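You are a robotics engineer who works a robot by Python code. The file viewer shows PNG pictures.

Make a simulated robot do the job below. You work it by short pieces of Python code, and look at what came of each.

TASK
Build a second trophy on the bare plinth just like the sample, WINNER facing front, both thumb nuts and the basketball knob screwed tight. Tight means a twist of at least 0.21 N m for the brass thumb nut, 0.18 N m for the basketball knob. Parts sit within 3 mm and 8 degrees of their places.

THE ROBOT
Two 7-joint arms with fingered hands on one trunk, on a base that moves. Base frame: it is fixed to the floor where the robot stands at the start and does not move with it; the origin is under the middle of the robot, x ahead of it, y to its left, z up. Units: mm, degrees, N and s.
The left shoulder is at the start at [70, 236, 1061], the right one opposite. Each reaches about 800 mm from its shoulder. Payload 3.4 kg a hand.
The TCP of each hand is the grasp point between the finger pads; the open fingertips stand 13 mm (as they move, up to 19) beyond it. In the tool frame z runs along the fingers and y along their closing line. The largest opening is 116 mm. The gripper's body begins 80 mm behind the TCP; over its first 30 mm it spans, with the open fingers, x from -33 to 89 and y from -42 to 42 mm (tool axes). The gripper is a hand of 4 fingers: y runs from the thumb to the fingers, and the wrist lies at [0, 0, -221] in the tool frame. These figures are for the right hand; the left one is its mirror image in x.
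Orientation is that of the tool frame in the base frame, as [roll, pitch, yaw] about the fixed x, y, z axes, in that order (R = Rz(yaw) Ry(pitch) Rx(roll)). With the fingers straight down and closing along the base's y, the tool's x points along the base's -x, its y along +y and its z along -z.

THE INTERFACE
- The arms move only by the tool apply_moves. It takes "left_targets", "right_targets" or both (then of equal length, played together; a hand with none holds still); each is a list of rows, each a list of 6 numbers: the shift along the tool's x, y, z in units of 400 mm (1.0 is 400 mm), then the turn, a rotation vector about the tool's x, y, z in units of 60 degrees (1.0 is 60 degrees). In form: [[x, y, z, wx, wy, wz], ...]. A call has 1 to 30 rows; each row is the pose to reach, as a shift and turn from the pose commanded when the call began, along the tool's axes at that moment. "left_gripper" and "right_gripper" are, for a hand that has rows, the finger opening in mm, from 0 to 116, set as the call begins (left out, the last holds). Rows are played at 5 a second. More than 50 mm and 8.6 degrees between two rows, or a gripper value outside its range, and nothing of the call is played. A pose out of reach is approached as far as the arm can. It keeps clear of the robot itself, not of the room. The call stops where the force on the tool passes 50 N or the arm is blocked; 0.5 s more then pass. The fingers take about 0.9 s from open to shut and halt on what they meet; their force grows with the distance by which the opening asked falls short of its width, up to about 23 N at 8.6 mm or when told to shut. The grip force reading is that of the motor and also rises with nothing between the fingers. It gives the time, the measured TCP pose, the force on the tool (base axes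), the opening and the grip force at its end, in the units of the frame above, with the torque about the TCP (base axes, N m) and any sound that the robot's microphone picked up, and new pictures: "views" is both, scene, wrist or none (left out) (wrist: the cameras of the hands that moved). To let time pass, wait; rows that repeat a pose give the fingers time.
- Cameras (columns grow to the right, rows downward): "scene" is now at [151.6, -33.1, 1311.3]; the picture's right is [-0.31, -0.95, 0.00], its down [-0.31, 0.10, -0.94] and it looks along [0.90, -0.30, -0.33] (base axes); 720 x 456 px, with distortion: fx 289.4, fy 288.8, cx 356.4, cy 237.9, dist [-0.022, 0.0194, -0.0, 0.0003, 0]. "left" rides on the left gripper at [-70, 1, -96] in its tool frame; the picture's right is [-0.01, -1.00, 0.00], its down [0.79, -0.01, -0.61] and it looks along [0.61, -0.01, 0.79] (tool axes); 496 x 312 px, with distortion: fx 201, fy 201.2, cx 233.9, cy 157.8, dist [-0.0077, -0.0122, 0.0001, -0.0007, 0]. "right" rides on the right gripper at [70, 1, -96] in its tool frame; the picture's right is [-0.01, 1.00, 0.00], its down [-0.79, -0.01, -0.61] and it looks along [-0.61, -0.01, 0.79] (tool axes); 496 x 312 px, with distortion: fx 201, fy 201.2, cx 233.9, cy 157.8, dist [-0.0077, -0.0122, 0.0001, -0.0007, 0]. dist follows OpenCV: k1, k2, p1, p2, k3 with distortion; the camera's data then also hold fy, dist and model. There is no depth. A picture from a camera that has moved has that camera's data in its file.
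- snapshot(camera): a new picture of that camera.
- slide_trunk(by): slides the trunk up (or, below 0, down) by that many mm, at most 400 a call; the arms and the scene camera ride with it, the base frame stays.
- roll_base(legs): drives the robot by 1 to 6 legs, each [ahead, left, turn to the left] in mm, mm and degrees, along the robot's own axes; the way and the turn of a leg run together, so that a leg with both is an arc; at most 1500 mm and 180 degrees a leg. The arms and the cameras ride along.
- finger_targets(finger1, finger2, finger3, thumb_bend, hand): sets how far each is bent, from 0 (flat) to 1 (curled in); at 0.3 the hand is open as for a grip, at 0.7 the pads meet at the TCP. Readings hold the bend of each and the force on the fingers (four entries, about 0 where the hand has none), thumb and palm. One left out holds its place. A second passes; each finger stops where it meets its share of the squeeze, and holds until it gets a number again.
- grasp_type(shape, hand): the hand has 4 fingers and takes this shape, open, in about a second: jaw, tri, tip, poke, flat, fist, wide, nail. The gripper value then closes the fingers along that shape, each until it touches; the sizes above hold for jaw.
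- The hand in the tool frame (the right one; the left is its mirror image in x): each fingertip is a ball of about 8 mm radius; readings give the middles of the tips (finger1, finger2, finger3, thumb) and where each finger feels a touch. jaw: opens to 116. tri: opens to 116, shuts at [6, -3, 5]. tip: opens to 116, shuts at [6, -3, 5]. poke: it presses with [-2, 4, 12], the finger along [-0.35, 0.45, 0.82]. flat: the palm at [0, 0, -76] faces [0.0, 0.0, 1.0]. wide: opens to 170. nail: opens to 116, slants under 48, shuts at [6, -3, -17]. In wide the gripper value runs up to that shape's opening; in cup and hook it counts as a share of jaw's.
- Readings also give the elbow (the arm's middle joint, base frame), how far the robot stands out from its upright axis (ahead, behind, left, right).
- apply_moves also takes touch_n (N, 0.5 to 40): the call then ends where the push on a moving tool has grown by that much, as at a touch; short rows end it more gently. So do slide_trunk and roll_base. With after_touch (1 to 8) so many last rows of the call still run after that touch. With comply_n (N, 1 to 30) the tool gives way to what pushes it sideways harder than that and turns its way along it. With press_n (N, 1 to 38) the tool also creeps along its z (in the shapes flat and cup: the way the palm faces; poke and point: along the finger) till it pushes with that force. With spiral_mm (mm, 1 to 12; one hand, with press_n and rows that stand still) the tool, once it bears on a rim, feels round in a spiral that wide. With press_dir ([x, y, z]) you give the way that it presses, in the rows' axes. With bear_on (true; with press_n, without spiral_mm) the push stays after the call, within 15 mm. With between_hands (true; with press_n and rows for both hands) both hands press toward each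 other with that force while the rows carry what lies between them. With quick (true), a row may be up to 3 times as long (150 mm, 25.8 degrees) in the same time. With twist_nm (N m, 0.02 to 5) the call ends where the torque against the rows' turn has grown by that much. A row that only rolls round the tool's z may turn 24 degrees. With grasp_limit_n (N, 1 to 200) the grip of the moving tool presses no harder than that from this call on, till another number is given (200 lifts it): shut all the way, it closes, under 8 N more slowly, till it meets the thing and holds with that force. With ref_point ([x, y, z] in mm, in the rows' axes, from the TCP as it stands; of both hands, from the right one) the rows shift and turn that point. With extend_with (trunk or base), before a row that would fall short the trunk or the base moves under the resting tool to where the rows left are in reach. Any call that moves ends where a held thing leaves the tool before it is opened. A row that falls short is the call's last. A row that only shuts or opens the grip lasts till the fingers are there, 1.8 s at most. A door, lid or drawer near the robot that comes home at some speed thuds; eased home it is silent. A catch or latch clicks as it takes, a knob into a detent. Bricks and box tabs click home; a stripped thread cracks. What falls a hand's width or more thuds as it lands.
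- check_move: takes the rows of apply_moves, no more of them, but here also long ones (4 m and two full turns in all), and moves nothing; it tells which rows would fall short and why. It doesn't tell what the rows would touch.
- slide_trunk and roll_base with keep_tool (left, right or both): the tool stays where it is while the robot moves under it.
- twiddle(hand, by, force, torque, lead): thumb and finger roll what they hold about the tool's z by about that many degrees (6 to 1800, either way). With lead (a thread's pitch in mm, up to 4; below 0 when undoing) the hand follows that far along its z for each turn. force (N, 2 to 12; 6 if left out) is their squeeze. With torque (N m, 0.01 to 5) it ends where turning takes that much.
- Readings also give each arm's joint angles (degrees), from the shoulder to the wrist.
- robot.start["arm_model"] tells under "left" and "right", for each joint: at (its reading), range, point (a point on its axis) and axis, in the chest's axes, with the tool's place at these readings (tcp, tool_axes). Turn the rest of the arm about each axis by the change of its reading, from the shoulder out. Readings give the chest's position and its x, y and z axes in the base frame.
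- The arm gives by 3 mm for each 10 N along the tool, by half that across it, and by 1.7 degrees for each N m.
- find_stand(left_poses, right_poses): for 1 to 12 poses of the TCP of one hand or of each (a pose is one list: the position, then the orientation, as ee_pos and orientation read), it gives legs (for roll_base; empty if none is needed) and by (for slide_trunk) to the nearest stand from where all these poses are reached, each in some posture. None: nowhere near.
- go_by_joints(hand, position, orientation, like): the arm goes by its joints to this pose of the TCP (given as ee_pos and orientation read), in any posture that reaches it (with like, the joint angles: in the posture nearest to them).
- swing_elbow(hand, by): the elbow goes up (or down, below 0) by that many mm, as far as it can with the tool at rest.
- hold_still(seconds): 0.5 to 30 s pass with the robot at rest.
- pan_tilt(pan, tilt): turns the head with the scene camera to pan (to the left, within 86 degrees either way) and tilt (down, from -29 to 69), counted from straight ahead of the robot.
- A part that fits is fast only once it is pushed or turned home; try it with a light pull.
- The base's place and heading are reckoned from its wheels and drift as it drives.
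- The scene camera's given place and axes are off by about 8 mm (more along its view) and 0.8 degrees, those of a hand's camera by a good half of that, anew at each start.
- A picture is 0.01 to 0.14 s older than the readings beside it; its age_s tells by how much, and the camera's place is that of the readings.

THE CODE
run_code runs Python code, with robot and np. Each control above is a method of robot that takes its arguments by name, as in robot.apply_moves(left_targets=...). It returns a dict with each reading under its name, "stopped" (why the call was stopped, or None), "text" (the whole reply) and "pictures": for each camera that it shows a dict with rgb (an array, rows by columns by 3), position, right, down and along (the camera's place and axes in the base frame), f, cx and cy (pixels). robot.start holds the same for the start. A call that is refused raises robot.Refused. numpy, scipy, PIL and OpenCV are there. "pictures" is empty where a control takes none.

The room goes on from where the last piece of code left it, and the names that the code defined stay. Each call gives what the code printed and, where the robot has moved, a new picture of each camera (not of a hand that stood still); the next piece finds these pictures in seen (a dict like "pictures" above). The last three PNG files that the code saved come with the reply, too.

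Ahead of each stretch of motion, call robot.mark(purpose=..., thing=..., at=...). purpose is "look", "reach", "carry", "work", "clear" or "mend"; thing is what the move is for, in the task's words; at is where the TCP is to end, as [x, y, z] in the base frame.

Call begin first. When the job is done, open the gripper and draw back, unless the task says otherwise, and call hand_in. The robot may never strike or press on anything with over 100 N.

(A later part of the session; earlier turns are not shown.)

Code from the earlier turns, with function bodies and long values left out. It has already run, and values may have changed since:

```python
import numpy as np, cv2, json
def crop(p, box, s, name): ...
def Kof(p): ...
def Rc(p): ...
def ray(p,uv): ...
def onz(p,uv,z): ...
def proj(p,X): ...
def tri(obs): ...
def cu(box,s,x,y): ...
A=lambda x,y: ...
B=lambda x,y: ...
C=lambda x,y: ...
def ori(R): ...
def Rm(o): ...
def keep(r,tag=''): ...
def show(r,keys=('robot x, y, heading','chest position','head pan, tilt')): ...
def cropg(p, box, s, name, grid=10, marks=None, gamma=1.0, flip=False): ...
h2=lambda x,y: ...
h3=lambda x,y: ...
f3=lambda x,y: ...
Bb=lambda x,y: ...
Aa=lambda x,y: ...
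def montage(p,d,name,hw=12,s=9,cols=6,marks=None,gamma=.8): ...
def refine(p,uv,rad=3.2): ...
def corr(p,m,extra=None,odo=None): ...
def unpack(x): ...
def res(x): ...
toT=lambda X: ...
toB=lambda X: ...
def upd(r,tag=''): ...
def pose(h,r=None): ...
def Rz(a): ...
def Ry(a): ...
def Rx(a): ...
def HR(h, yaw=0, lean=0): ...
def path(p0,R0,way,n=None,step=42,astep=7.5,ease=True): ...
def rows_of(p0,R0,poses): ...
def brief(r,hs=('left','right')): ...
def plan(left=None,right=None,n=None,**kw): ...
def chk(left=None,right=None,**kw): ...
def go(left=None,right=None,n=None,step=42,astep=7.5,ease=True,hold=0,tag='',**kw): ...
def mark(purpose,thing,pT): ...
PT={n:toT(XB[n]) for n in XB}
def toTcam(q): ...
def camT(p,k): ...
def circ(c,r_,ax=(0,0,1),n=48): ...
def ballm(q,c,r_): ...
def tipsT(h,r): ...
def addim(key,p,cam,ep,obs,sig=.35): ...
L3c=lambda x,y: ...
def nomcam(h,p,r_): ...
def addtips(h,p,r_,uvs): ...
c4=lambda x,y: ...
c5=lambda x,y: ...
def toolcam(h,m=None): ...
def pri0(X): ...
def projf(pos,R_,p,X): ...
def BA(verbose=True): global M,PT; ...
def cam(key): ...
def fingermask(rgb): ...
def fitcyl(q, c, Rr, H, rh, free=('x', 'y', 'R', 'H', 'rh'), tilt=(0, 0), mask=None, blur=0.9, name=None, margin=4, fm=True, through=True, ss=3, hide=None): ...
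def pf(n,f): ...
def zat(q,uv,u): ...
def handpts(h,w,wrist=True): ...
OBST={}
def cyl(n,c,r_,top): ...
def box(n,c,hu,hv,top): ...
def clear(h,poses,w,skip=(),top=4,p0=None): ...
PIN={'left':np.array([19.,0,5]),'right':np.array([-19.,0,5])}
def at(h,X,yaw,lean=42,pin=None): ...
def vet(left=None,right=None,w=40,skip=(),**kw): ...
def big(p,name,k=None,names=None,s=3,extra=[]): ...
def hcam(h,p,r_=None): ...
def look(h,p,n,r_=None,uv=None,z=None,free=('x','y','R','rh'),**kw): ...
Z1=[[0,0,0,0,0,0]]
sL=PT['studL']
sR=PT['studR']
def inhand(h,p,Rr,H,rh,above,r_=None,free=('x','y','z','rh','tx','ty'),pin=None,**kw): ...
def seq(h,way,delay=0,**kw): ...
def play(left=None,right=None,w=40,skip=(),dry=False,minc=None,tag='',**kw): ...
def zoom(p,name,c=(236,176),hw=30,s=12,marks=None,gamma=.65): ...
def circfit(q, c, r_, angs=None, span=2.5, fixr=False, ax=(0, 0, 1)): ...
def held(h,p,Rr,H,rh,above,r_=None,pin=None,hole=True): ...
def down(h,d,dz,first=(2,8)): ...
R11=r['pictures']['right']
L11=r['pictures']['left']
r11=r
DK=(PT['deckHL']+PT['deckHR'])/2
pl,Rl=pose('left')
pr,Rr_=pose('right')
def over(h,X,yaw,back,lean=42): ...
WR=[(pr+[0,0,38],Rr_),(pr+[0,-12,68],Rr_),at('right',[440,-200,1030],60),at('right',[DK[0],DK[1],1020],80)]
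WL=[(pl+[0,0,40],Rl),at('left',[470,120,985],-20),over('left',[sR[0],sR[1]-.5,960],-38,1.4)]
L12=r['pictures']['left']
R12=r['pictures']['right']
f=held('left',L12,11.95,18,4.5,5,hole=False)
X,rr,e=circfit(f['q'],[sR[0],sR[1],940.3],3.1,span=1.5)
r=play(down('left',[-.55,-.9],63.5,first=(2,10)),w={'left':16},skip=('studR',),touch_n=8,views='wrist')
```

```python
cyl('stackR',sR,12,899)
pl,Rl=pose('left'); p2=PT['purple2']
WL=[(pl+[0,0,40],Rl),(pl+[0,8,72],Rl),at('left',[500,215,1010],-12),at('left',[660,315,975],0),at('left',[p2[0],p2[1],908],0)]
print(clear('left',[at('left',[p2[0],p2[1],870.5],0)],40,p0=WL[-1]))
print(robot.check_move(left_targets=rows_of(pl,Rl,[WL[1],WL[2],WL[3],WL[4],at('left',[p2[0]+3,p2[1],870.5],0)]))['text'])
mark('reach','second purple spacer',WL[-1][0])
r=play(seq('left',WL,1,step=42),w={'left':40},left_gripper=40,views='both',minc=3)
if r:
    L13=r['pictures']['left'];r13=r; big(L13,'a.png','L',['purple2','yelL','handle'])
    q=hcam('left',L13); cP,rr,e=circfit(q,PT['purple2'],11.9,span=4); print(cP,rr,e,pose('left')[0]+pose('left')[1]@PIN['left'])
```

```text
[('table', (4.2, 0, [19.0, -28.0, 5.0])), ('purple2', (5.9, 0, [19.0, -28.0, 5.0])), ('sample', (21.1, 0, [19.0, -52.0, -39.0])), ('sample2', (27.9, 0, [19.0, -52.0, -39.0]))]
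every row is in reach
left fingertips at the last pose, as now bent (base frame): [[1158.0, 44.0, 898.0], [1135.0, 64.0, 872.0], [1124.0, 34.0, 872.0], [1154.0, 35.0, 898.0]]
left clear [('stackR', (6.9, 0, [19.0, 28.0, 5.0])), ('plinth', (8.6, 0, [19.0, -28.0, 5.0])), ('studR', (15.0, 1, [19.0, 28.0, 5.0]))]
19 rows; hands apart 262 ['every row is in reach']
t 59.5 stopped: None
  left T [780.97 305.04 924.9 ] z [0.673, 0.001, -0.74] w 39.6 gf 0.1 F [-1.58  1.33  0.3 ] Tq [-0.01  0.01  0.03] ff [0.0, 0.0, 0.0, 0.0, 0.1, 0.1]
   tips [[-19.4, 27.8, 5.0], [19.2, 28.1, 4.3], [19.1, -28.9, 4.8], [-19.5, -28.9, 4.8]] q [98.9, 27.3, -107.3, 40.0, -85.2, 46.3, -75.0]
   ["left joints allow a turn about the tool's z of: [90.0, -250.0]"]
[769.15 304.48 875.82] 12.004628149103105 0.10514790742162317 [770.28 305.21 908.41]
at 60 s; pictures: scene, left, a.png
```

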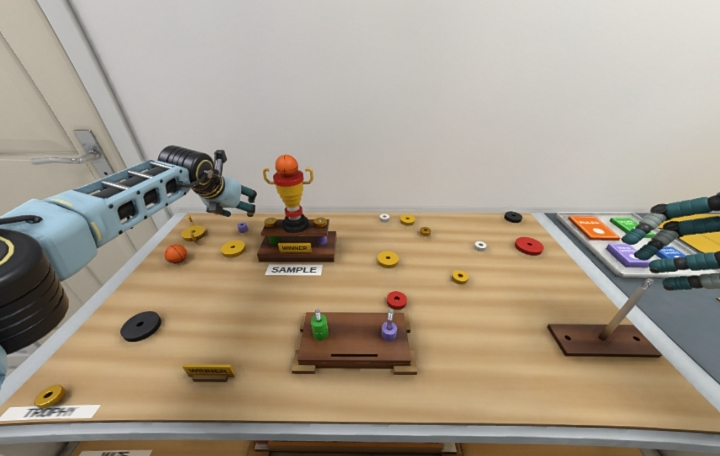

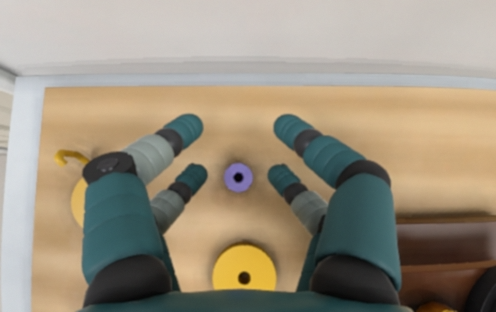

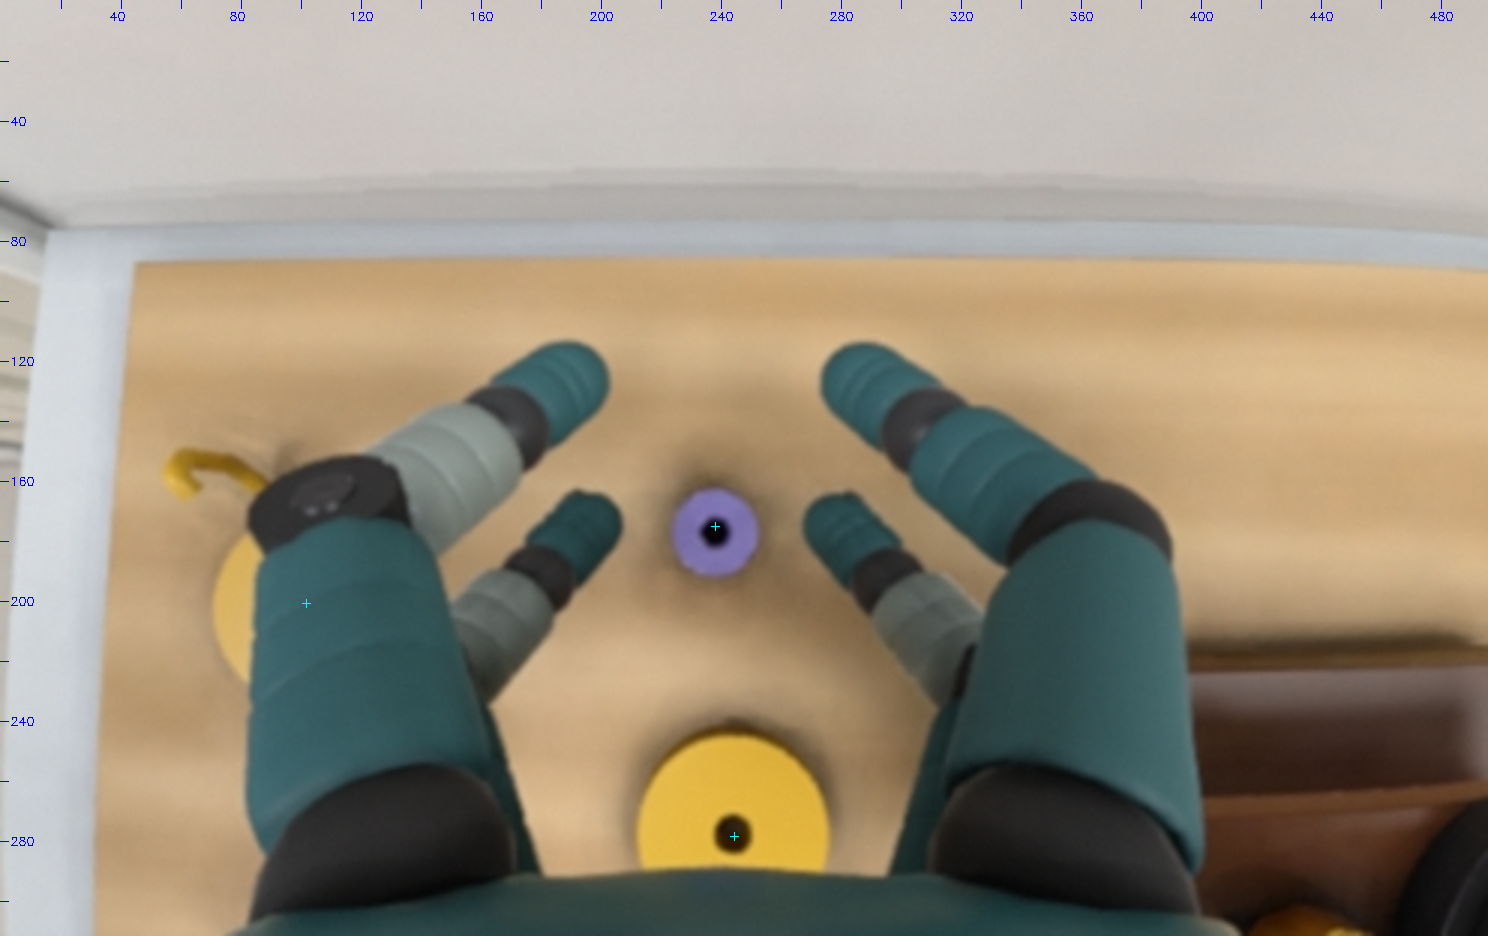

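```python
OBST.pop('purple2')
WL=[at('left',[cP[0]+.3,cP[1],870.3],0)]
r=play(seq('left',WL,n=4),w={'left':40})
r=upd(robot.apply_moves(left_targets=Z1,left_gripper=0,views='wrist'));brief(r,['left'])
f=held('left',r['pictures']['left'],11.95,18,4.5,5,hole=False)
ff=r['left_finger forces']
if min(ff[1:3])>10 and np.linalg.norm((f['c']-pose('left')[0]-pose('left')[1]@PIN['left'])[:2])<3.5:
    pl,Rl=pose('left')
    WL=[(pl+[-4,0,38],Rl),at('left',[650,315,975],0),at('left',[500,215,1005],-12),at('left',[450,30,985],-32),over('left',[sR[0]-.3,sR[1],958.5],-38,1.2)]
    mark('carry','second purple spacer',WL[-1][0])
    r=play(seq('left',WL),w={'left':16},views='wrist',minc=3)
    L14=r['pictures']['left'];r14=r
    f=held('left',L14,11.95,18,4.5,5,hole=False)
    X,rr,e=circfit(f['q'],[sR[0],sR[1],940.3],3.1,span=1.5); print('stud',X,rr,e,X[:2]-f['c'][:2])
    zoom(L14,'a.png',marks=f['marks']+[proj(f['q'],circ(X,rr))])
```

```text
left clear [('table', (4.0, 3, [19.0, -28.0, 5.0])), ('sample', (20.0, 3, [19.0, -52.0, -39.0])), ('sample2', (26.5, 3, [19.0, -52.0, -39.0]))]
4 rows; hands apart 633 ['every row is in reach']
t 60.9 stopped: None
  left T [779.38 304.44 886.  ] z [0.665, 0.001, -0.747] w 39.6 gf 0.0 F [0.12 0.26 0.3 ] Tq [-0.    0.03  0.02] ff [0.1, 0.0, 0.0, 0.0, 0.0, 0.0]
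   tips [[-19.4, 27.8, 5.0], [19.2, 28.1, 4.3], [19.1, -28.9, 4.8], [-19.5, -28.9, 4.8]] q [95.3, 26.9, -107.7, 39.5, -85.9, 43.2, -73.7]
   ["left joints allow a turn about the tool's z of: [90.0, -250.0]"]
t 63.1 stopped: None
  left T [779.38 304.44 886.2 ] z [0.664, 0.005, -0.748] w 3.2 gf 23.1 F [-0.13  0.06  0.8 ] Tq [-0.02 -0.02 -0.01] ff [0.0, 19.8, 19.8, 0.0, 0.1, 0.1]
   tips [[-19.2, 6.2, 4.7], [19.3, 16.0, 3.7], [18.7, -16.0, 2.7], [-19.2, -3.1, 4.4]] q [95.3, 26.9, -107.7, 39.4, -85.9, 43.3, -73.7]
   ["left joints allow a turn about the tool's z of: [90.0, -250.0]"]
outer: centre [766.94 304.85 876.48] above pinch 6.6 res 0.08 | pinch [768.49 304.4  869.85] cam [ 770.37  306.16 1007.92] tool [15.75  0.47 -0.99]
left clear [('table', (10.9, 0, [19.0, -16.0, 5.0])), ('studR', (13.7, 16, [19.0, -16.0, 5.0])), ('sample', (26.4, 0, [19.0, -49.0, -37.0]))]
17 rows; hands apart 261 ['every row is in reach']
t 67.7 stopped: None
  left T [445.74 -55.49 974.4 ] z [0.527, -0.415, -0.742] w 3.2 gf 23.3 F [-0.19 -0.07  0.9 ] Tq [0.01 0.   0.  ] ff [0.0, 20.1, 20.0, 0.1, 0.1, 0.1]
   tips [[-19.2, 6.2, 4.7], [19.3, 16.0, 3.7], [18.7, -16.0, 2.7], [-19.2, -3.1, 4.4]] q [122.9, 27.0, -104.0, 121.5, -103.1, 53.8, -23.1]
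   ["left joints allow a turn about the tool's z of: [150.0, -200.0]"]
outer: centre [436.62 -47.82 963.59] above pinch 5.6 res 0.08 | pinch [437.27 -48.87 957.95] cam [ 439.11  -47.63 1096.03] tool [16.08  0.42  0.04]
stud [436.89 -47.07 940.3 ] 3.5669637655561726 0.15749212114639954 [0.27 0.75]
at 68 s; pictures: scene, left, a.png
```

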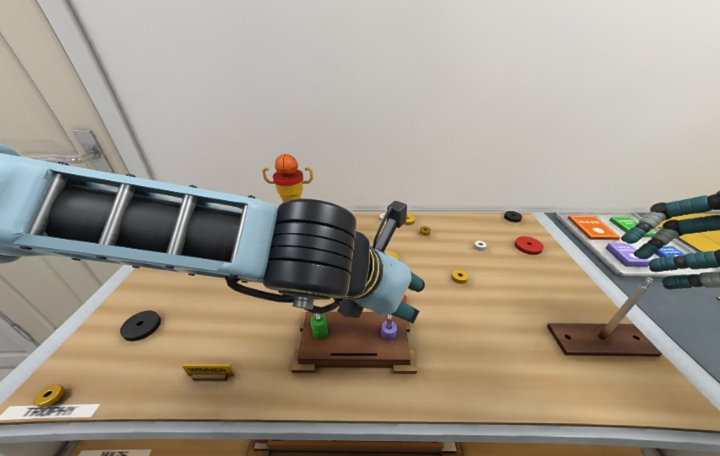

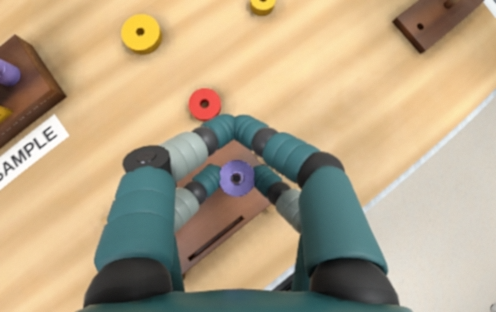

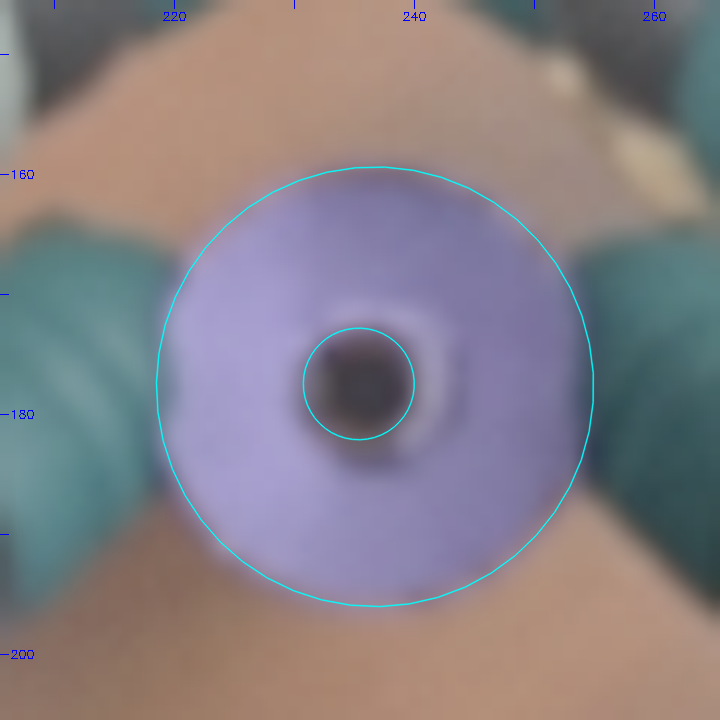

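```python
mark('carry','second purple spacer',pose('left')[0]+[0,0,-45])
r=play(down('left',[-.05,.45],45,first=(2,10)),w={'left':16},skip=('studR','stackR'),touch_n=8,views='wrist')
L15=r['pictures']['left'];r15=r
cropg(R11,(215,220,315,310),9,'a.png',gamma=.7); cropg(R11,(0,65,100,150),9,'b.png',gamma=.8); cropg(L15,(160,140,300,300),6,'c.png',gamma=.7)
```

```text
left clear [('plinth', (24.1, 4, [19.0, 16.0, 5.0])), ('studL', (37.3, 4, [19.0, 45.0, -46.0])), ('stackL', (37.8, 4, [19.0, 49.0, -37.0]))]
5 rows; hands apart 262 ['every row is in reach']
t 70.2 stopped: None
  left T [444.62 -54.52 930.6 ] z [0.525, -0.416, -0.742] w 3.2 gf 23.0 F [-0.36  0.4   0.5 ] Tq [ 0.   -0.01  0.04] ff [0.0, 20.2, 20.3, 0.1, 0.1, 0.1]
   tips [[-19.2, 6.2, 4.7], [19.3, 16.0, 3.7], [18.7, -16.0, 2.7], [-19.2, -3.1, 4.4]] q [119.2, 25.8, -108.6, 123.5, -112.7, 51.6, -16.8]
   ["left joints allow a turn about the tool's z of: [240.0, -240.0]"]
at 70 s; pictures: scene, left, a.png, b.png, c.png
```

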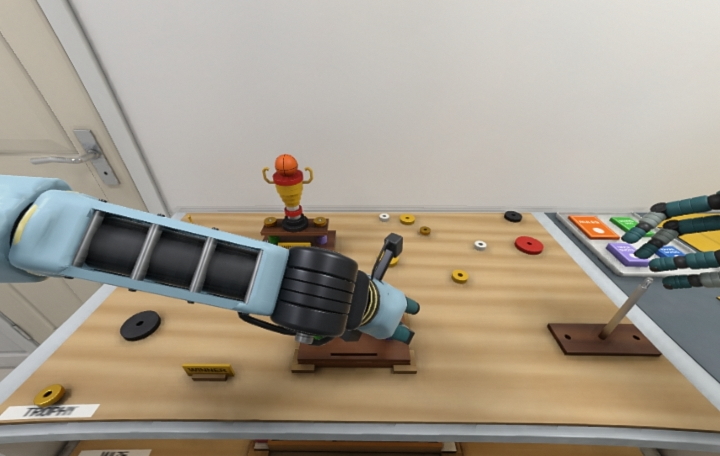

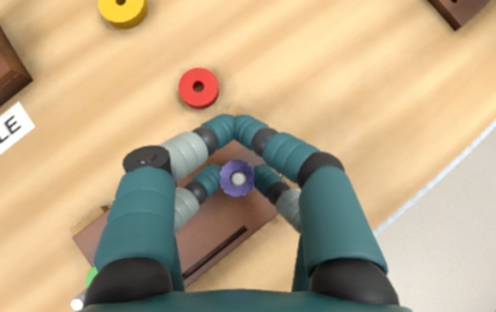

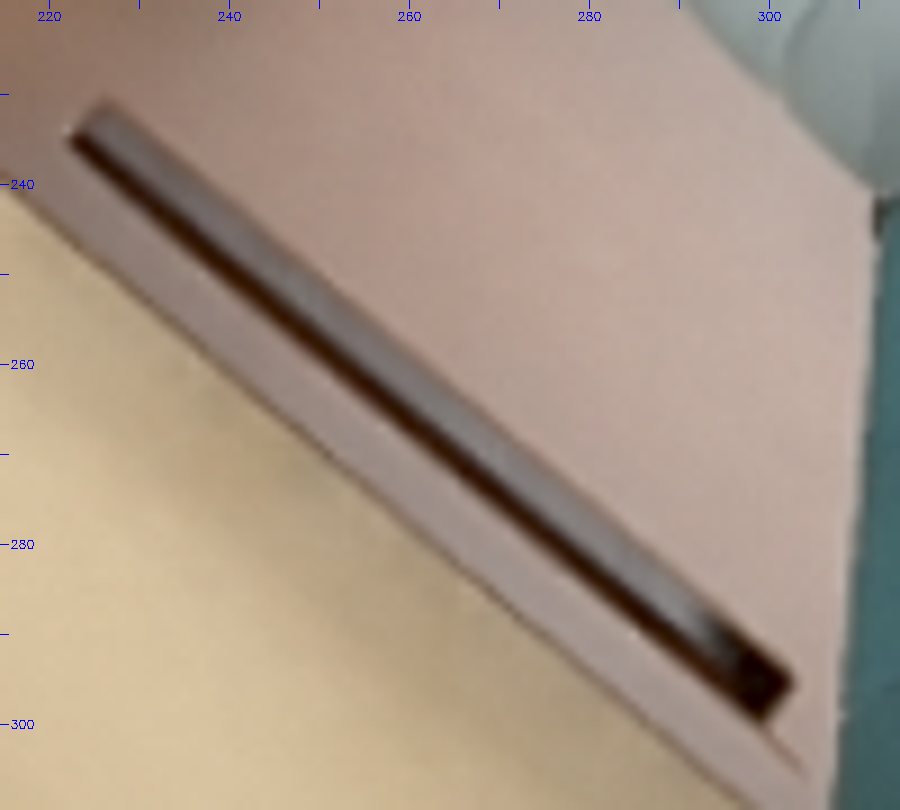

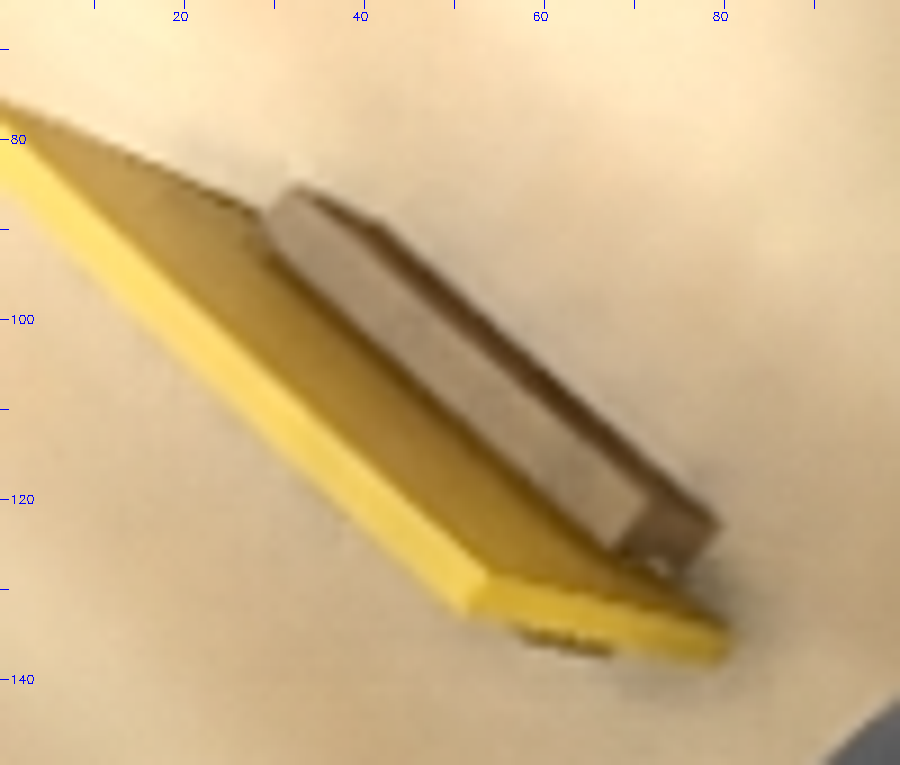

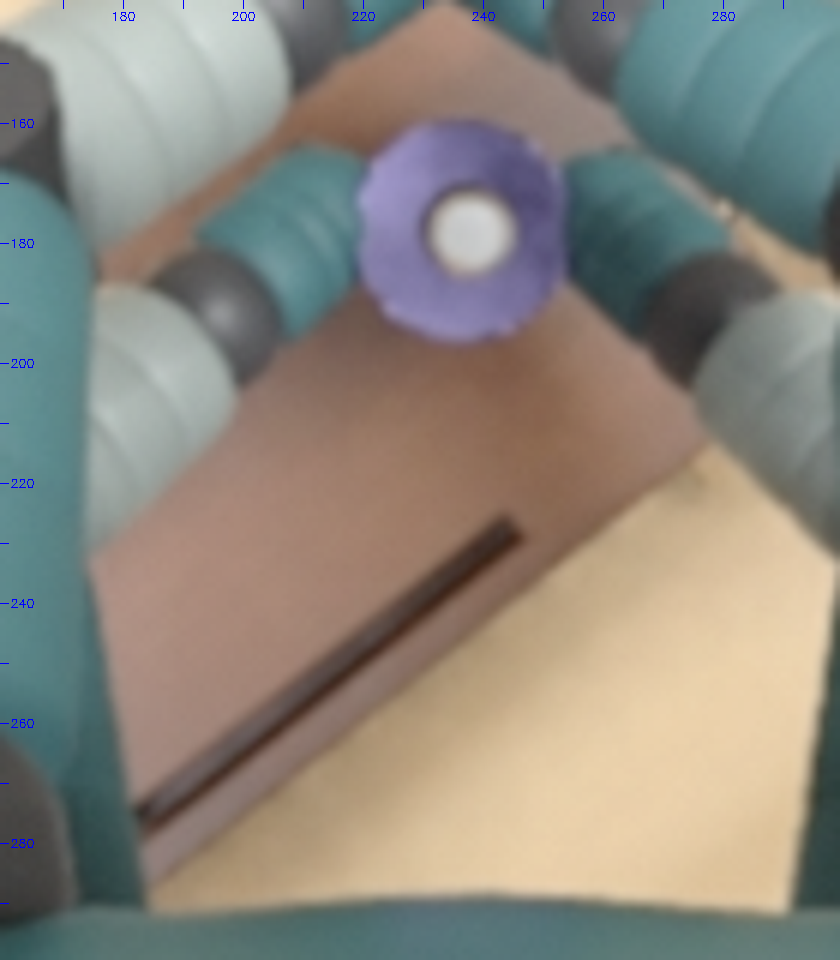

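```python
q=hcam('right',R11,r11); a9=lambda x,y:cu((215,220),9,x,y); b9=lambda x,y:cu((0,65),9,x,y)
SL=[onz(q,a9(*u),880.7) for u in[(106,99),(66,139),(762,725),(797,683)]]; print('slot',np.array(SL), 'stud by this pic',onz(q,(236,177.7),940.3))
print('front edge',onz(q,a9(0,185),880.7),onz(q,a9(740,808),880.7))
for z in(886,887,888): print(z,[onz(q,b9(*u),z) for u in[(487,572),(467,614),(0,125),(0,175)]])
print([onz(q,b9(*u),858) for u in[(735,630),(722,662),(721,523),(385,226)]])
q=hcam('left',L15,r15); c6=lambda x,y:cu((160,140),6,x,y); print([onz(q,c6(*u),880.7) for u in[(505,512),(525,538),(135,810),(148,835)]],onz(q,c6(471,233),940.3))
q=cam('S2'); d12=lambda x,y:cu((170,350),12,x,y)
print([onz(q,d12(*u),887) for u in[(137,195),(152,165),(722,167),(716,200)]],[onz(q,d12(*u),858) for u in[(218,310),(770,320),(278,375),(672,377)]])
print('sample plate',[zat(q,Aa(*u),645.4+7) for u in[(895,685),(1128,685),(903,745),(1133,745)]])
```

```text
slot [[401.74  42.88 880.7 ]
 [397.25  43.36 880.7 ]
 [397.29 -28.4  880.7 ]
 [401.58 -28.55 880.7 ]] stud by this pic [436.3   62.84 940.3 ]
front edge [391.08  45.15 880.7 ] [391.21 -31.03 880.7 ]
886 [array([377.9, 189.4, 886. ]), array([374.28, 188.29, 886.  ]), array([377.35, 253.38, 886.  ]), array([374.26, 249.92, 886.  ])]
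887 [array([378.31, 188.53, 887.  ]), array([374.72, 187.43, 887.  ]), array([377.76, 252.07, 887.  ]), array([374.69, 248.64, 887.  ])]
888 [array([378.72, 187.67, 888.  ]), array([375.15, 186.58, 888.  ]), array([378.18, 250.76, 888.  ]), array([375.12, 247.36, 888.  ])]
[array([378.16, 190.04, 858.  ]), array([375.03, 188.88, 858.  ]), array([385.03, 198.44, 858.  ]), array([385., 247., 858.])]
[array([400.23, -27.4 , 880.7 ]), array([395.75, -27.42, 880.7 ]), array([399.75,  37.14, 880.7 ]), array([396.02,  37.71, 880.7 ])] [435.11 -47.1  940.3 ]
[array([375.08, 258.49, 887.  ]), array([378.93, 258.61, 887.  ]), array([379.41, 188.76, 887.  ]), array([375.18, 187.93, 887.  ])] [array([376.4 , 259.57, 858.  ]), array([375.85, 189.17, 858.  ]), array([368.22, 248.04, 858.  ]), array([368.47, 198.8 , 858.  ])]
sample plate [array([652.4 , 179.57, 902.8 ]), array([652.4 , 106.59, 903.02]), array([652.4 , 181.05, 878.79]), array([652.4 , 107.39, 879.08])]
at 70 s; pictures: none, as the robot has not moved
```

```python
cyl('stackR',sR,12,917)
pl,Rl=pose('left')
WL=[(pl+[0,0,36],Rl),(pl+[-5,10,62],Rl),(np.array([400,110,985.]),HR('left',-65,18)),(np.array([376.7,223.3,922]),HR('left',-90,0))]
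mark('reach','WINNER plate',WL[-1][0])
r=play(seq('left',WL,1,step=40),w={'left':36},left_gripper=36,views='both',minc=3)
if r:
    L16=r['pictures']['left'];r16=r; cropg(L16,(170,50,300,220),6,'a.png')
```

```text
left clear [('stackR', (5.1, 0, [19.0, 26.0, 5.0])), ('studR', (13.2, 0, [19.0, 26.0, 5.0])), ('plate', (24.7, 12, [19.0, 26.0, 5.0]))]
13 rows; hands apart 264 ['every row is in reach']
t 74.2 stopped: None
  left T [381.34 223.46 922.2 ] z [0.0, -0.005, -1.0] w 36.2 gf 0.1 F [-0.34  0.62 -0.5 ] Tq [ 0.   -0.01  0.01] ff [0.0, 0.0, 0.0, 0.1, 0.0, 0.0]
   tips [[-19.1, 26.6, 5.1], [18.7, 26.3, 3.3], [18.9, -27.8, 5.0], [-18.8, -26.1, 4.8]] q [120.9, 64.4, -107.2, 125.3, -73.1, 91.3, -120.8]
   ["left joints allow a turn about the tool's z of: [50.0, -300.0]"]
at 74 s; pictures: scene, left, a.png
```

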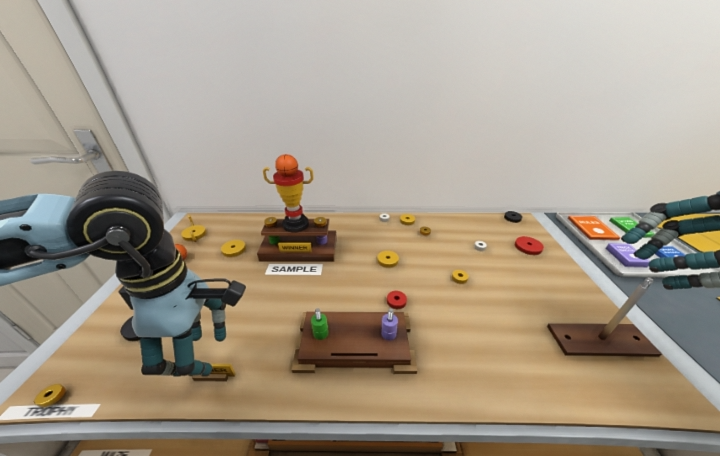

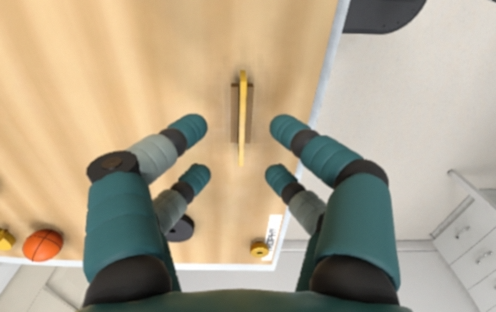

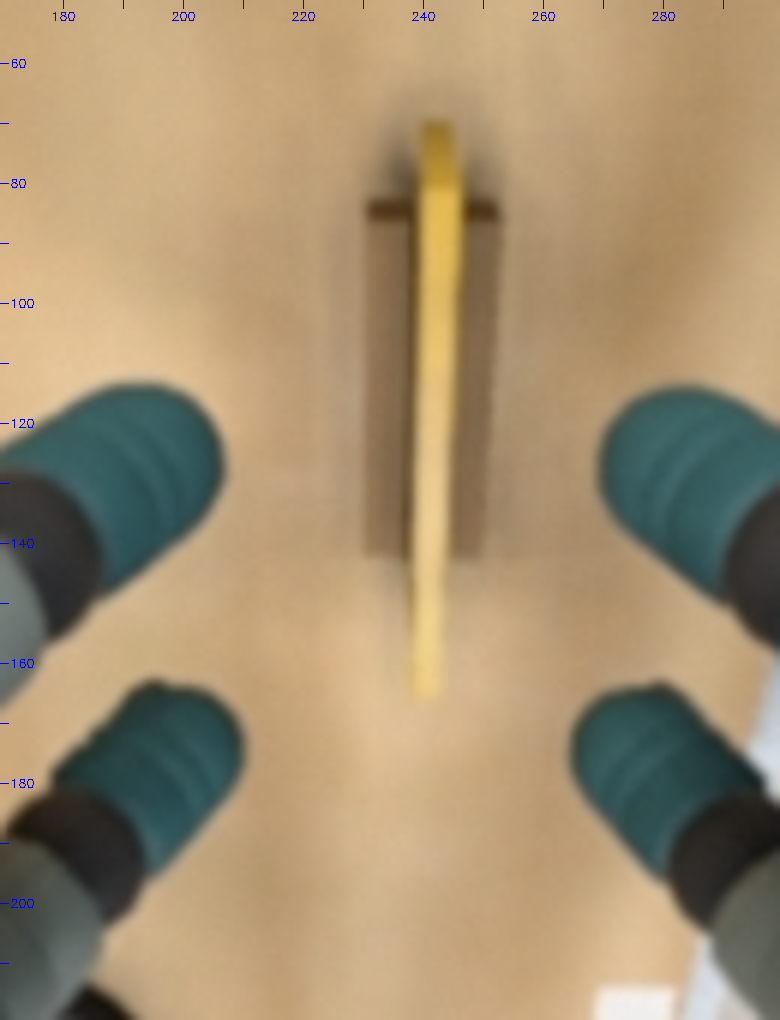

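```python
def edges_row(p,row,x0,x1,chan=None):
    a=p['rgb'][row-1:row+2,x0:x1].astype(float).mean(0); return a
def yellow_centre(p,row,x0,x1):
    a=p['rgb'][row,x0:x1].astype(float); s=(a[:,0]+a[:,1])/2-a[:,2]
    s=np.interp(np.arange(0,len(s)-1,.1),np.arange(len(s)),s); j=s.argmax(); lo=np.median(np.r_[s[:15],s[-15:]])
    l=j; 
    while l>0 and s[l]>(s[j]+s[:j].min())/2: l-=1
    h=j
    while h<len(s)-1 and s[h]>(s[j]+s[j:].min())/2: h+=1
    return x0+l/10,x0+h/10
q=hcam('left',L16); e6=lambda x,y:cu((170,50),6,x,y)
E=[]
for row in list(range(84,112,4))+list(range(150,164,3)):
    a,b=yellow_centre(L16,row,232,254); A_,B_=onz(q,(a,row),887),onz(q,(b,row),887); E.append(np.r_[(A_+B_)[:2]/2,np.linalg.norm(A_-B_)])
E=np.array(E); print(E); co=np.polyfit(E[:,1]-223,E[:,0],1); print(co,np.degrees(co[0]))
print('ends',onz(q,e6(441,188),887),onz(q,e6(425,697),887),'bottom',onz(q,e6(436,120),858), 'cam',q['position'])
pl,Rl=pose('left'); print(pl,Rl)
```

```text
[[378.14 189.91   4.4 ]
 [378.12 192.49   4.45]
 [378.03 195.12   4.51]
 [378.11 197.82   4.49]
 [378.23 200.59   4.41]
 [378.11 203.42   4.4 ]
 [378.16 206.32   4.32]
 [378.47 241.86   4.57]
 [378.39 244.81   4.62]
 [378.4  247.84   4.35]
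 [378.44 250.93   4.64]
 [378.49 254.09   4.61]]
[  0.01 378.28] 0.3461468043200882
ends [378.28 187.97 887.  ] [378.25 258.14 887.  ] bottom [378.07 187.94 858.  ] cam [ 383.33  149.89 1019.58]
[381.34 223.46 922.2 ] [[-0.    1.    0.  ]
 [ 1.    0.   -0.01]
 [-0.01 -0.   -1.  ]]
at 74 s; pictures: none, as the robot has not moved
```

```python
OBST.pop('plate'); box('holder',[378,223],9,25,867)
WL=[(np.array([378.3,223.05,900]),HR('left',-90.3,0)),(np.array([378.3,223.05,884]),HR('left',-90.3,0))]
mark('reach','WINNER plate',WL[-1][0])
r=play(seq('left',WL,n=4),w={'left':36})
r=upd(robot.apply_moves(left_targets=Z1,left_gripper=0,views='wrist'));brief(r,['left']); print(r['left_touch'])
L17=r['pictures']['left'];r17=r; cropg(L17,(170,50,300,220),6,'a.png')
```

```text
left clear [('holder', (12.2, 3, [19.0, -26.0, 5.0])), ('table', (12.7, 3, [19.0, -26.0, 5.0])), ('studL', (89.6, 3, [-72.0, 0.0, -100.0]))]
4 rows; hands apart 492 ['every row is in reach']
t 75.5 stopped: None
  left T [376.13 223.94 882.5 ] z [0.005, -0.0, -1.0] w 36.2 gf 0.0 F [ 0.26 -0.12 -0.1 ] Tq [-0.02 -0.02 -0.01] ff [0.0, 0.0, 0.1, 0.0, 0.1, 0.0]
   tips [[-19.1, 26.6, 5.1], [18.7, 26.3, 3.3], [18.9, -27.8, 5.0], [-18.8, -26.1, 4.8]] q [116.5, 65.6, -109.6, 128.4, -79.1, 87.0, -119.6]
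   ["left joints allow a turn about the tool's z of: [50.0, -290.0]"]
t 77.6 stopped: None
  left T [376.26 224.42 882.1 ] z [0.005, -0.0, -1.0] w 2.7 gf 22.9 F [-0.41 -0.9   0.1 ] Tq [-0.01 -0.03  0.03] ff [21.4, 18.1, 18.5, 0.0, 21.2, 0.0]
   tips [[-18.7, 7.7, 4.4], [19.1, 9.7, 3.4], [19.5, -5.2, 3.1], [-19.5, -6.0, 2.9]] q [116.5, 65.7, -109.6, 128.3, -79.2, 87.0, -119.7]
   ["left joints allow a turn about the tool's z of: [50.0, -290.0]"]
[[-18.1, 2.7, 3.5], [19.1, 4.3, 2.6], [18.0, 0.1, 3.1], [-19.1, -0.2, 2.9]]
at 78 s; pictures: scene, left, a.png
```

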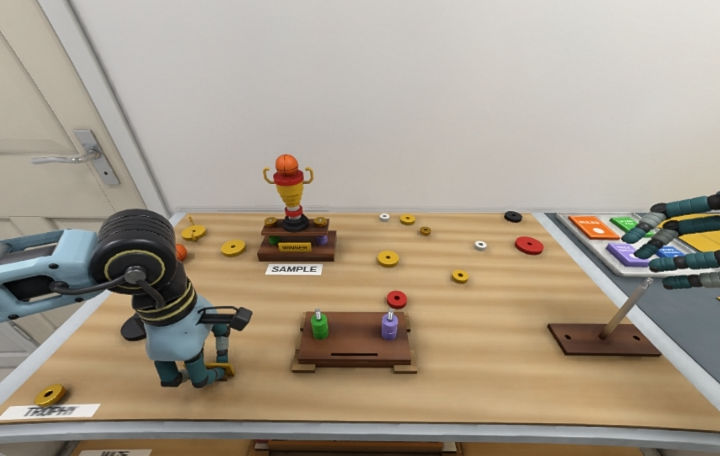

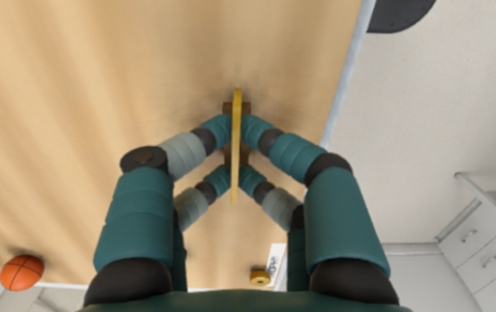

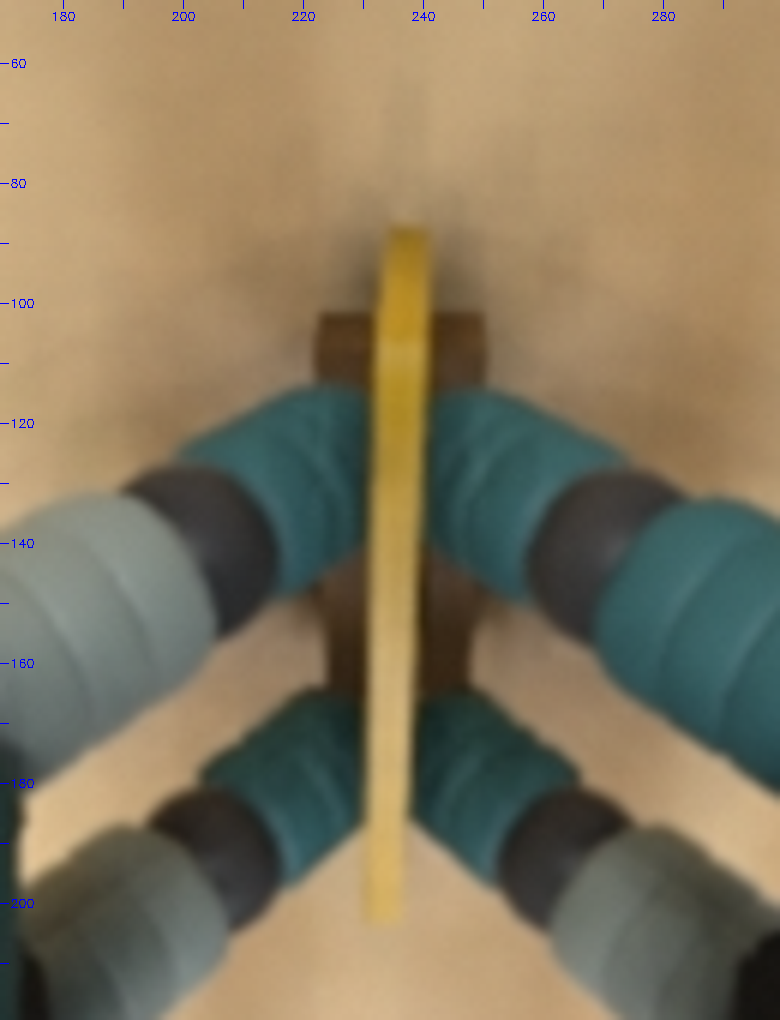

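```python
pl,Rl=pose('left')
WL=[(pl+[0,0,8],Rl),(pl+[0,0,30],Rl),(np.array([378,150,945.]),Rl),(np.array([385,50,940.]),Rl),(np.array([390.5,8.5,917.]),Rl)]
mark('carry','WINNER plate',WL[-1][0])
Sq=[(pl+[0,0,5],Rl),(pl+[0,0,16],Rl)]+path(pl+[0,0,16],Rl,WL[1:],step=36)
r=play(Sq,w={'left':0},views='both',minc=5)
if r:
    L18=r['pictures']['left'];r18=r; cropg(L18,(190,60,290,220),6,'a.png',gamma=.7)
```

```text
left clear [('holder', (3.4, 0, [19.0, -8.0, 5.0])), ('studL', (9.8, 9, [19.0, 33.0, -22.0])), ('table', (12.4, 0, [19.0, -8.0, 5.0]))]
11 rows; hands apart 277 ['every row is in reach']
NOT PLAYED
at 78 s; pictures: scene
```

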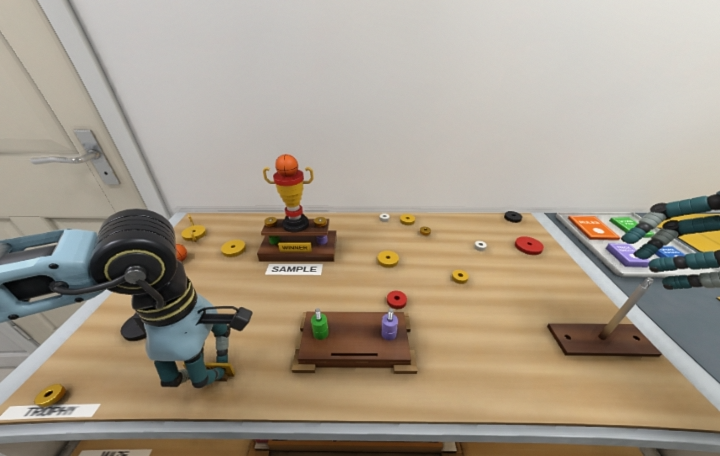

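```python
WL=[(pl+[0,0,30],Rl),(np.array([376,150,948.]),Rl),(np.array([380,45,946.]),Rl),(np.array([390.5,8.5,917.]),Rl)]
Sq=[(pl+[0,0,5],Rl),(pl+[0,0,16],Rl)]+path(pl+[0,0,16],Rl,WL,step=36)
r=play(Sq,w={'left':0},views='both',minc=5,skip=('holder',))
if r:
    L18=r['pictures']['left'];r18=r; cropg(L18,(190,60,290,220),6,'a.png',gamma=.7)
```

```text
left clear [('table', (12.4, 0, [19.0, -8.0, 5.0])), ('studL', (14.8, 9, [19.0, 33.0, -22.0])), ('stackL', (20.8, 10, [19.0, 27.0, -16.0]))]
11 rows; hands apart 277 ['every row is in reach']
t 80.5 stopped: None
  left T [387.01   4.86 917.  ] z [0.003, 0.002, -1.0] w 2.3 gf 23.0 F [ 0.   0.  -0.2] Tq [-0.   -0.05  0.02] ff [21.2, 18.6, 18.8, 0.1, 21.0, 0.0]
   tips [[-18.7, 7.7, 4.4], [19.1, 9.7, 3.4], [19.5, -5.2, 3.1], [-19.5, -6.0, 2.9]] q [116.4, 19.4, -102.2, 105.5, -67.0, 81.1, -98.6]
   ["left joints allow a turn about the tool's z of: [70.0, -310.0]"]
at 80 s; pictures: scene, left, a.png
```

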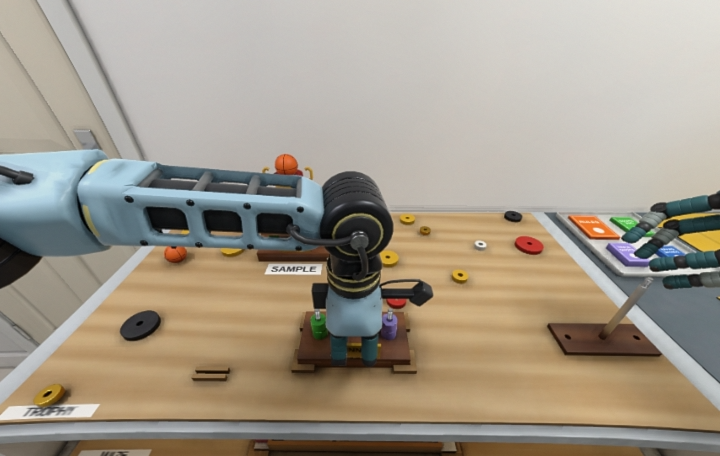

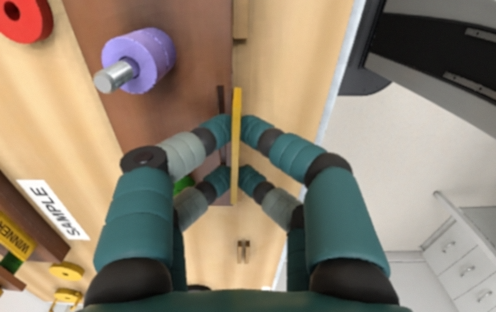

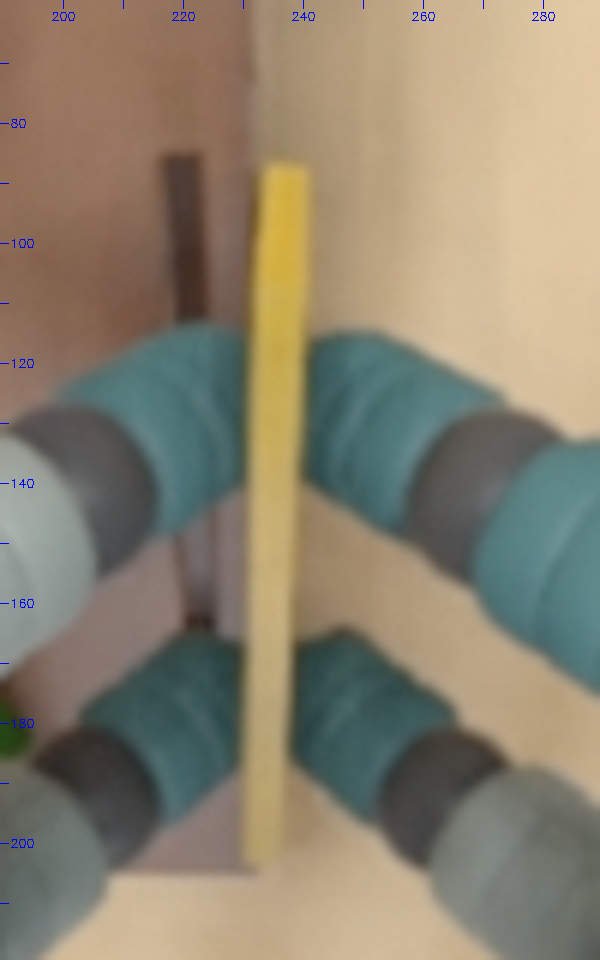

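```python
def prof(p,row,x0,x1,fn,hw=1):
    a=p['rgb'][row-hw:row+hw+1,x0:x1].astype(float).mean(0); s=fn(a); xs=np.arange(0,len(s)-1,.05); return x0+xs,np.interp(xs,np.arange(len(s)),s)
def band(xs,s,k=50):
    j=s.argmax(); l=j; h=j; lo1=s[:j+1].min(); lo2=s[j:].min()
    while l>0 and s[l]>(s[j]+lo1)/2: l-=1
    while h<len(s)-1 and s[h]>(s[j]+lo2)/2: h+=1
    return xs[l],xs[h]
def gradedges(p,row,xa,xb,hw=1,win=2.0):
    a=p['rgb'][row-hw:row+hw+1].astype(float).mean(0); g=np.linalg.norm(np.gradient(a,axis=0),axis=1); out=[]
    for x in(xa,xb):
        i0=int(round(x-win)); j=i0+g[i0:int(round(x+win))+1].argmax(); out.append(j+.5*(g[j-1]-g[j+1])/(g[j-1]-2*g[j]+g[j+1]))
    return out
def platefit(p,r_,ztop):
    q=hcam('left',p,r_); E=[]
    for row in list(range(118,138,3))+list(range(142,162,4))+list(range(168,186,3))+[194,197,200]:
        xc=236-(row-110)*.033; a,b=gradedges(p,row,xc-4,xc+4); A_,B_=onz(q,(a,row),ztop),onz(q,(b,row),ztop); E.append(np.r_[(A_+B_)[:2]/2,np.linalg.norm(A_-B_)])
    E=np.array(E); co=np.polyfit(E[:,1]-7.3,E[:,0],1); print('plate top line u at v=7.3: %.2f slope deg %.2f thick %.2f res %.2f'%(co[1],np.degrees(co[0]),np.median(E[:,2]),np.std(E[:,0]-np.polyval(co,E[:,1]-7.3))))
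    a,b=gradedges(p,90,233.5,241); B0=(onz(q,(a,90),ztop-25)+onz(q,(b,90),ztop-25))/2; print('low near',B0,'top line there',np.polyval(co,B0[1]-7.3))
    return q,co
dz=pose('left')[0][2]-882.3; q,co=platefit(L18,r18,887+dz)
g6=lambda x,y:cu((190,60),6,x,y)
print('plate near bottom',onz(q,g6(286,163),858+dz),'far top',onz(q,g6(263,868),887+dz))
E=[]
for row in list(range(88,112,3))+[152,155,158,161]:
    xc=219.8+(row-88)*.04; a,b=gradedges(L18,row,xc-3,xc+3,win=1.5); A_,B_=onz(q,(a,row),880.7),onz(q,(b,row),880.7); E.append(np.r_[(A_+B_)[:2]/2,np.linalg.norm(A_-B_)])
E=np.array(E); print(E); cs=np.polyfit(E[:,1]-7.3,E[:,0],1); print('slot',cs[1],np.degrees(cs[0]),'near end',onz(q,g6(182,153),880.7),'cam',q['position'])
E=[]
for row in range(6,84,8):
    a,b=gradedges(L18,row,231.5,231.5,win=2); E.append(onz(q,(a,row),880.7)[:2])
print(np.array(E),'corner',onz(q,g6(262,873),880.7))
print('in holder:');platefit(L17,r17,887); print(onz(hcam('left',L17,r17),e6(408,225),858),onz(hcam('left',L17,r17),e6(383,922),887))
```

```text
plate top line u at v=7.3: 389.06 slope deg 1.23 thick 4.28 res 0.04
low near [387.77 -29.64 896.7 ] top line there 388.2634319069133
plate near bottom [387.65 -30.24 892.7 ] far top [389.65  41.99 921.7 ]
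[[399.16 -25.49   4.74]
 [399.01 -23.5    4.42]
 [398.85 -21.47   4.43]
 [398.78 -19.41   4.26]
 [398.69 -17.31   4.12]
 [398.71 -15.17   4.16]
 [398.62 -12.99   4.03]
 [398.51 -10.76   3.84]
 [399.33  26.5    6.54]
 [399.2   29.55   6.22]
 [399.16  32.67   5.49]
 [399.12  35.85   5.07]]
slot 398.991726238711 0.3900908020437062 near end [398.95 -27.39 880.7 ] cam [ 388.28  -69.39 1013.87]
[[390.17 -69.14]
 [390.13 -65.61]
 [390.09 -61.95]
 [390.35 -58.16]
 [391.09 -54.22]
 [392.23 -50.12]
 [390.92 -45.85]
 [391.1  -41.4 ]
 [390.89 -36.76]
 [391.49 -31.91]] corner [390.42  92.83 880.7 ]
in holder:
plate top line u at v=7.3: 372.88 slope deg 1.39 thick 4.35 res 0.10
low near [376.74 189.82 862.  ] top line there 377.3171530150816
[376.75 189.43 858.  ] [378.88 260.17 887.  ]
at 80 s; pictures: none, as the robot has not moved
```

```python
def rigid(h,c,d,Rw):
    p,R_=pose(h); return (np.array(c)+np.array(d)+Rw@(p-np.array(c)),Rw@R_)
tg=rigid('left',[388.45,4.6,893.5],[10.35,3.95,-10.3],Rz(1.13)@Ry(-.6))
mark('carry','WINNER plate',tg[0])
r=play(seq('left',[tg],n=3),w={'left':0},views='wrist')
L19=r['pictures']['left'];r19=r; cropg(L19,(200,50,280,220),6,'a.png',gamma=.7)
zb=893.5+pose('left')[0][2]-917; print(zb)
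q,co=platefit(L19,r19,zb+29)
```

```text
left clear [('plinth', (12.9, 2, [-19.0, -8.0, 5.0])), ('stackL', (14.0, 2, [19.0, 33.0, -22.0])), ('studL', (16.6, 2, [19.0, 46.0, -36.0]))]
3 rows; hands apart 275 ['every row is in reach']
t 81.6 stopped: None
  left T [399.33  12.13 907.  ] z [0.012, 0.004, -1.0] w 2.3 gf 23.1 F [-0.12 -0.26  0.  ] Tq [-0.03 -0.01  0.02] ff [22.1, 18.4, 18.7, 0.0, 21.7, 0.1]
   tips [[-18.7, 7.7, 4.4], [19.1, 9.7, 3.4], [19.5, -5.2, 3.1], [-19.5, -6.0, 2.9]] q [115.3, 20.0, -103.5, 104.8, -68.7, 80.2, -99.0]
   ["left joints allow a turn about the tool's z of: [70.0, -310.0]"]
883.5
plate top line u at v=7.3: 401.15 slope deg 0.12 thick 4.28 res 0.05
low near [400.74 -22.62 887.5 ] top line there 401.0805041581016
at 82 s; pictures: scene, left, a.png
```

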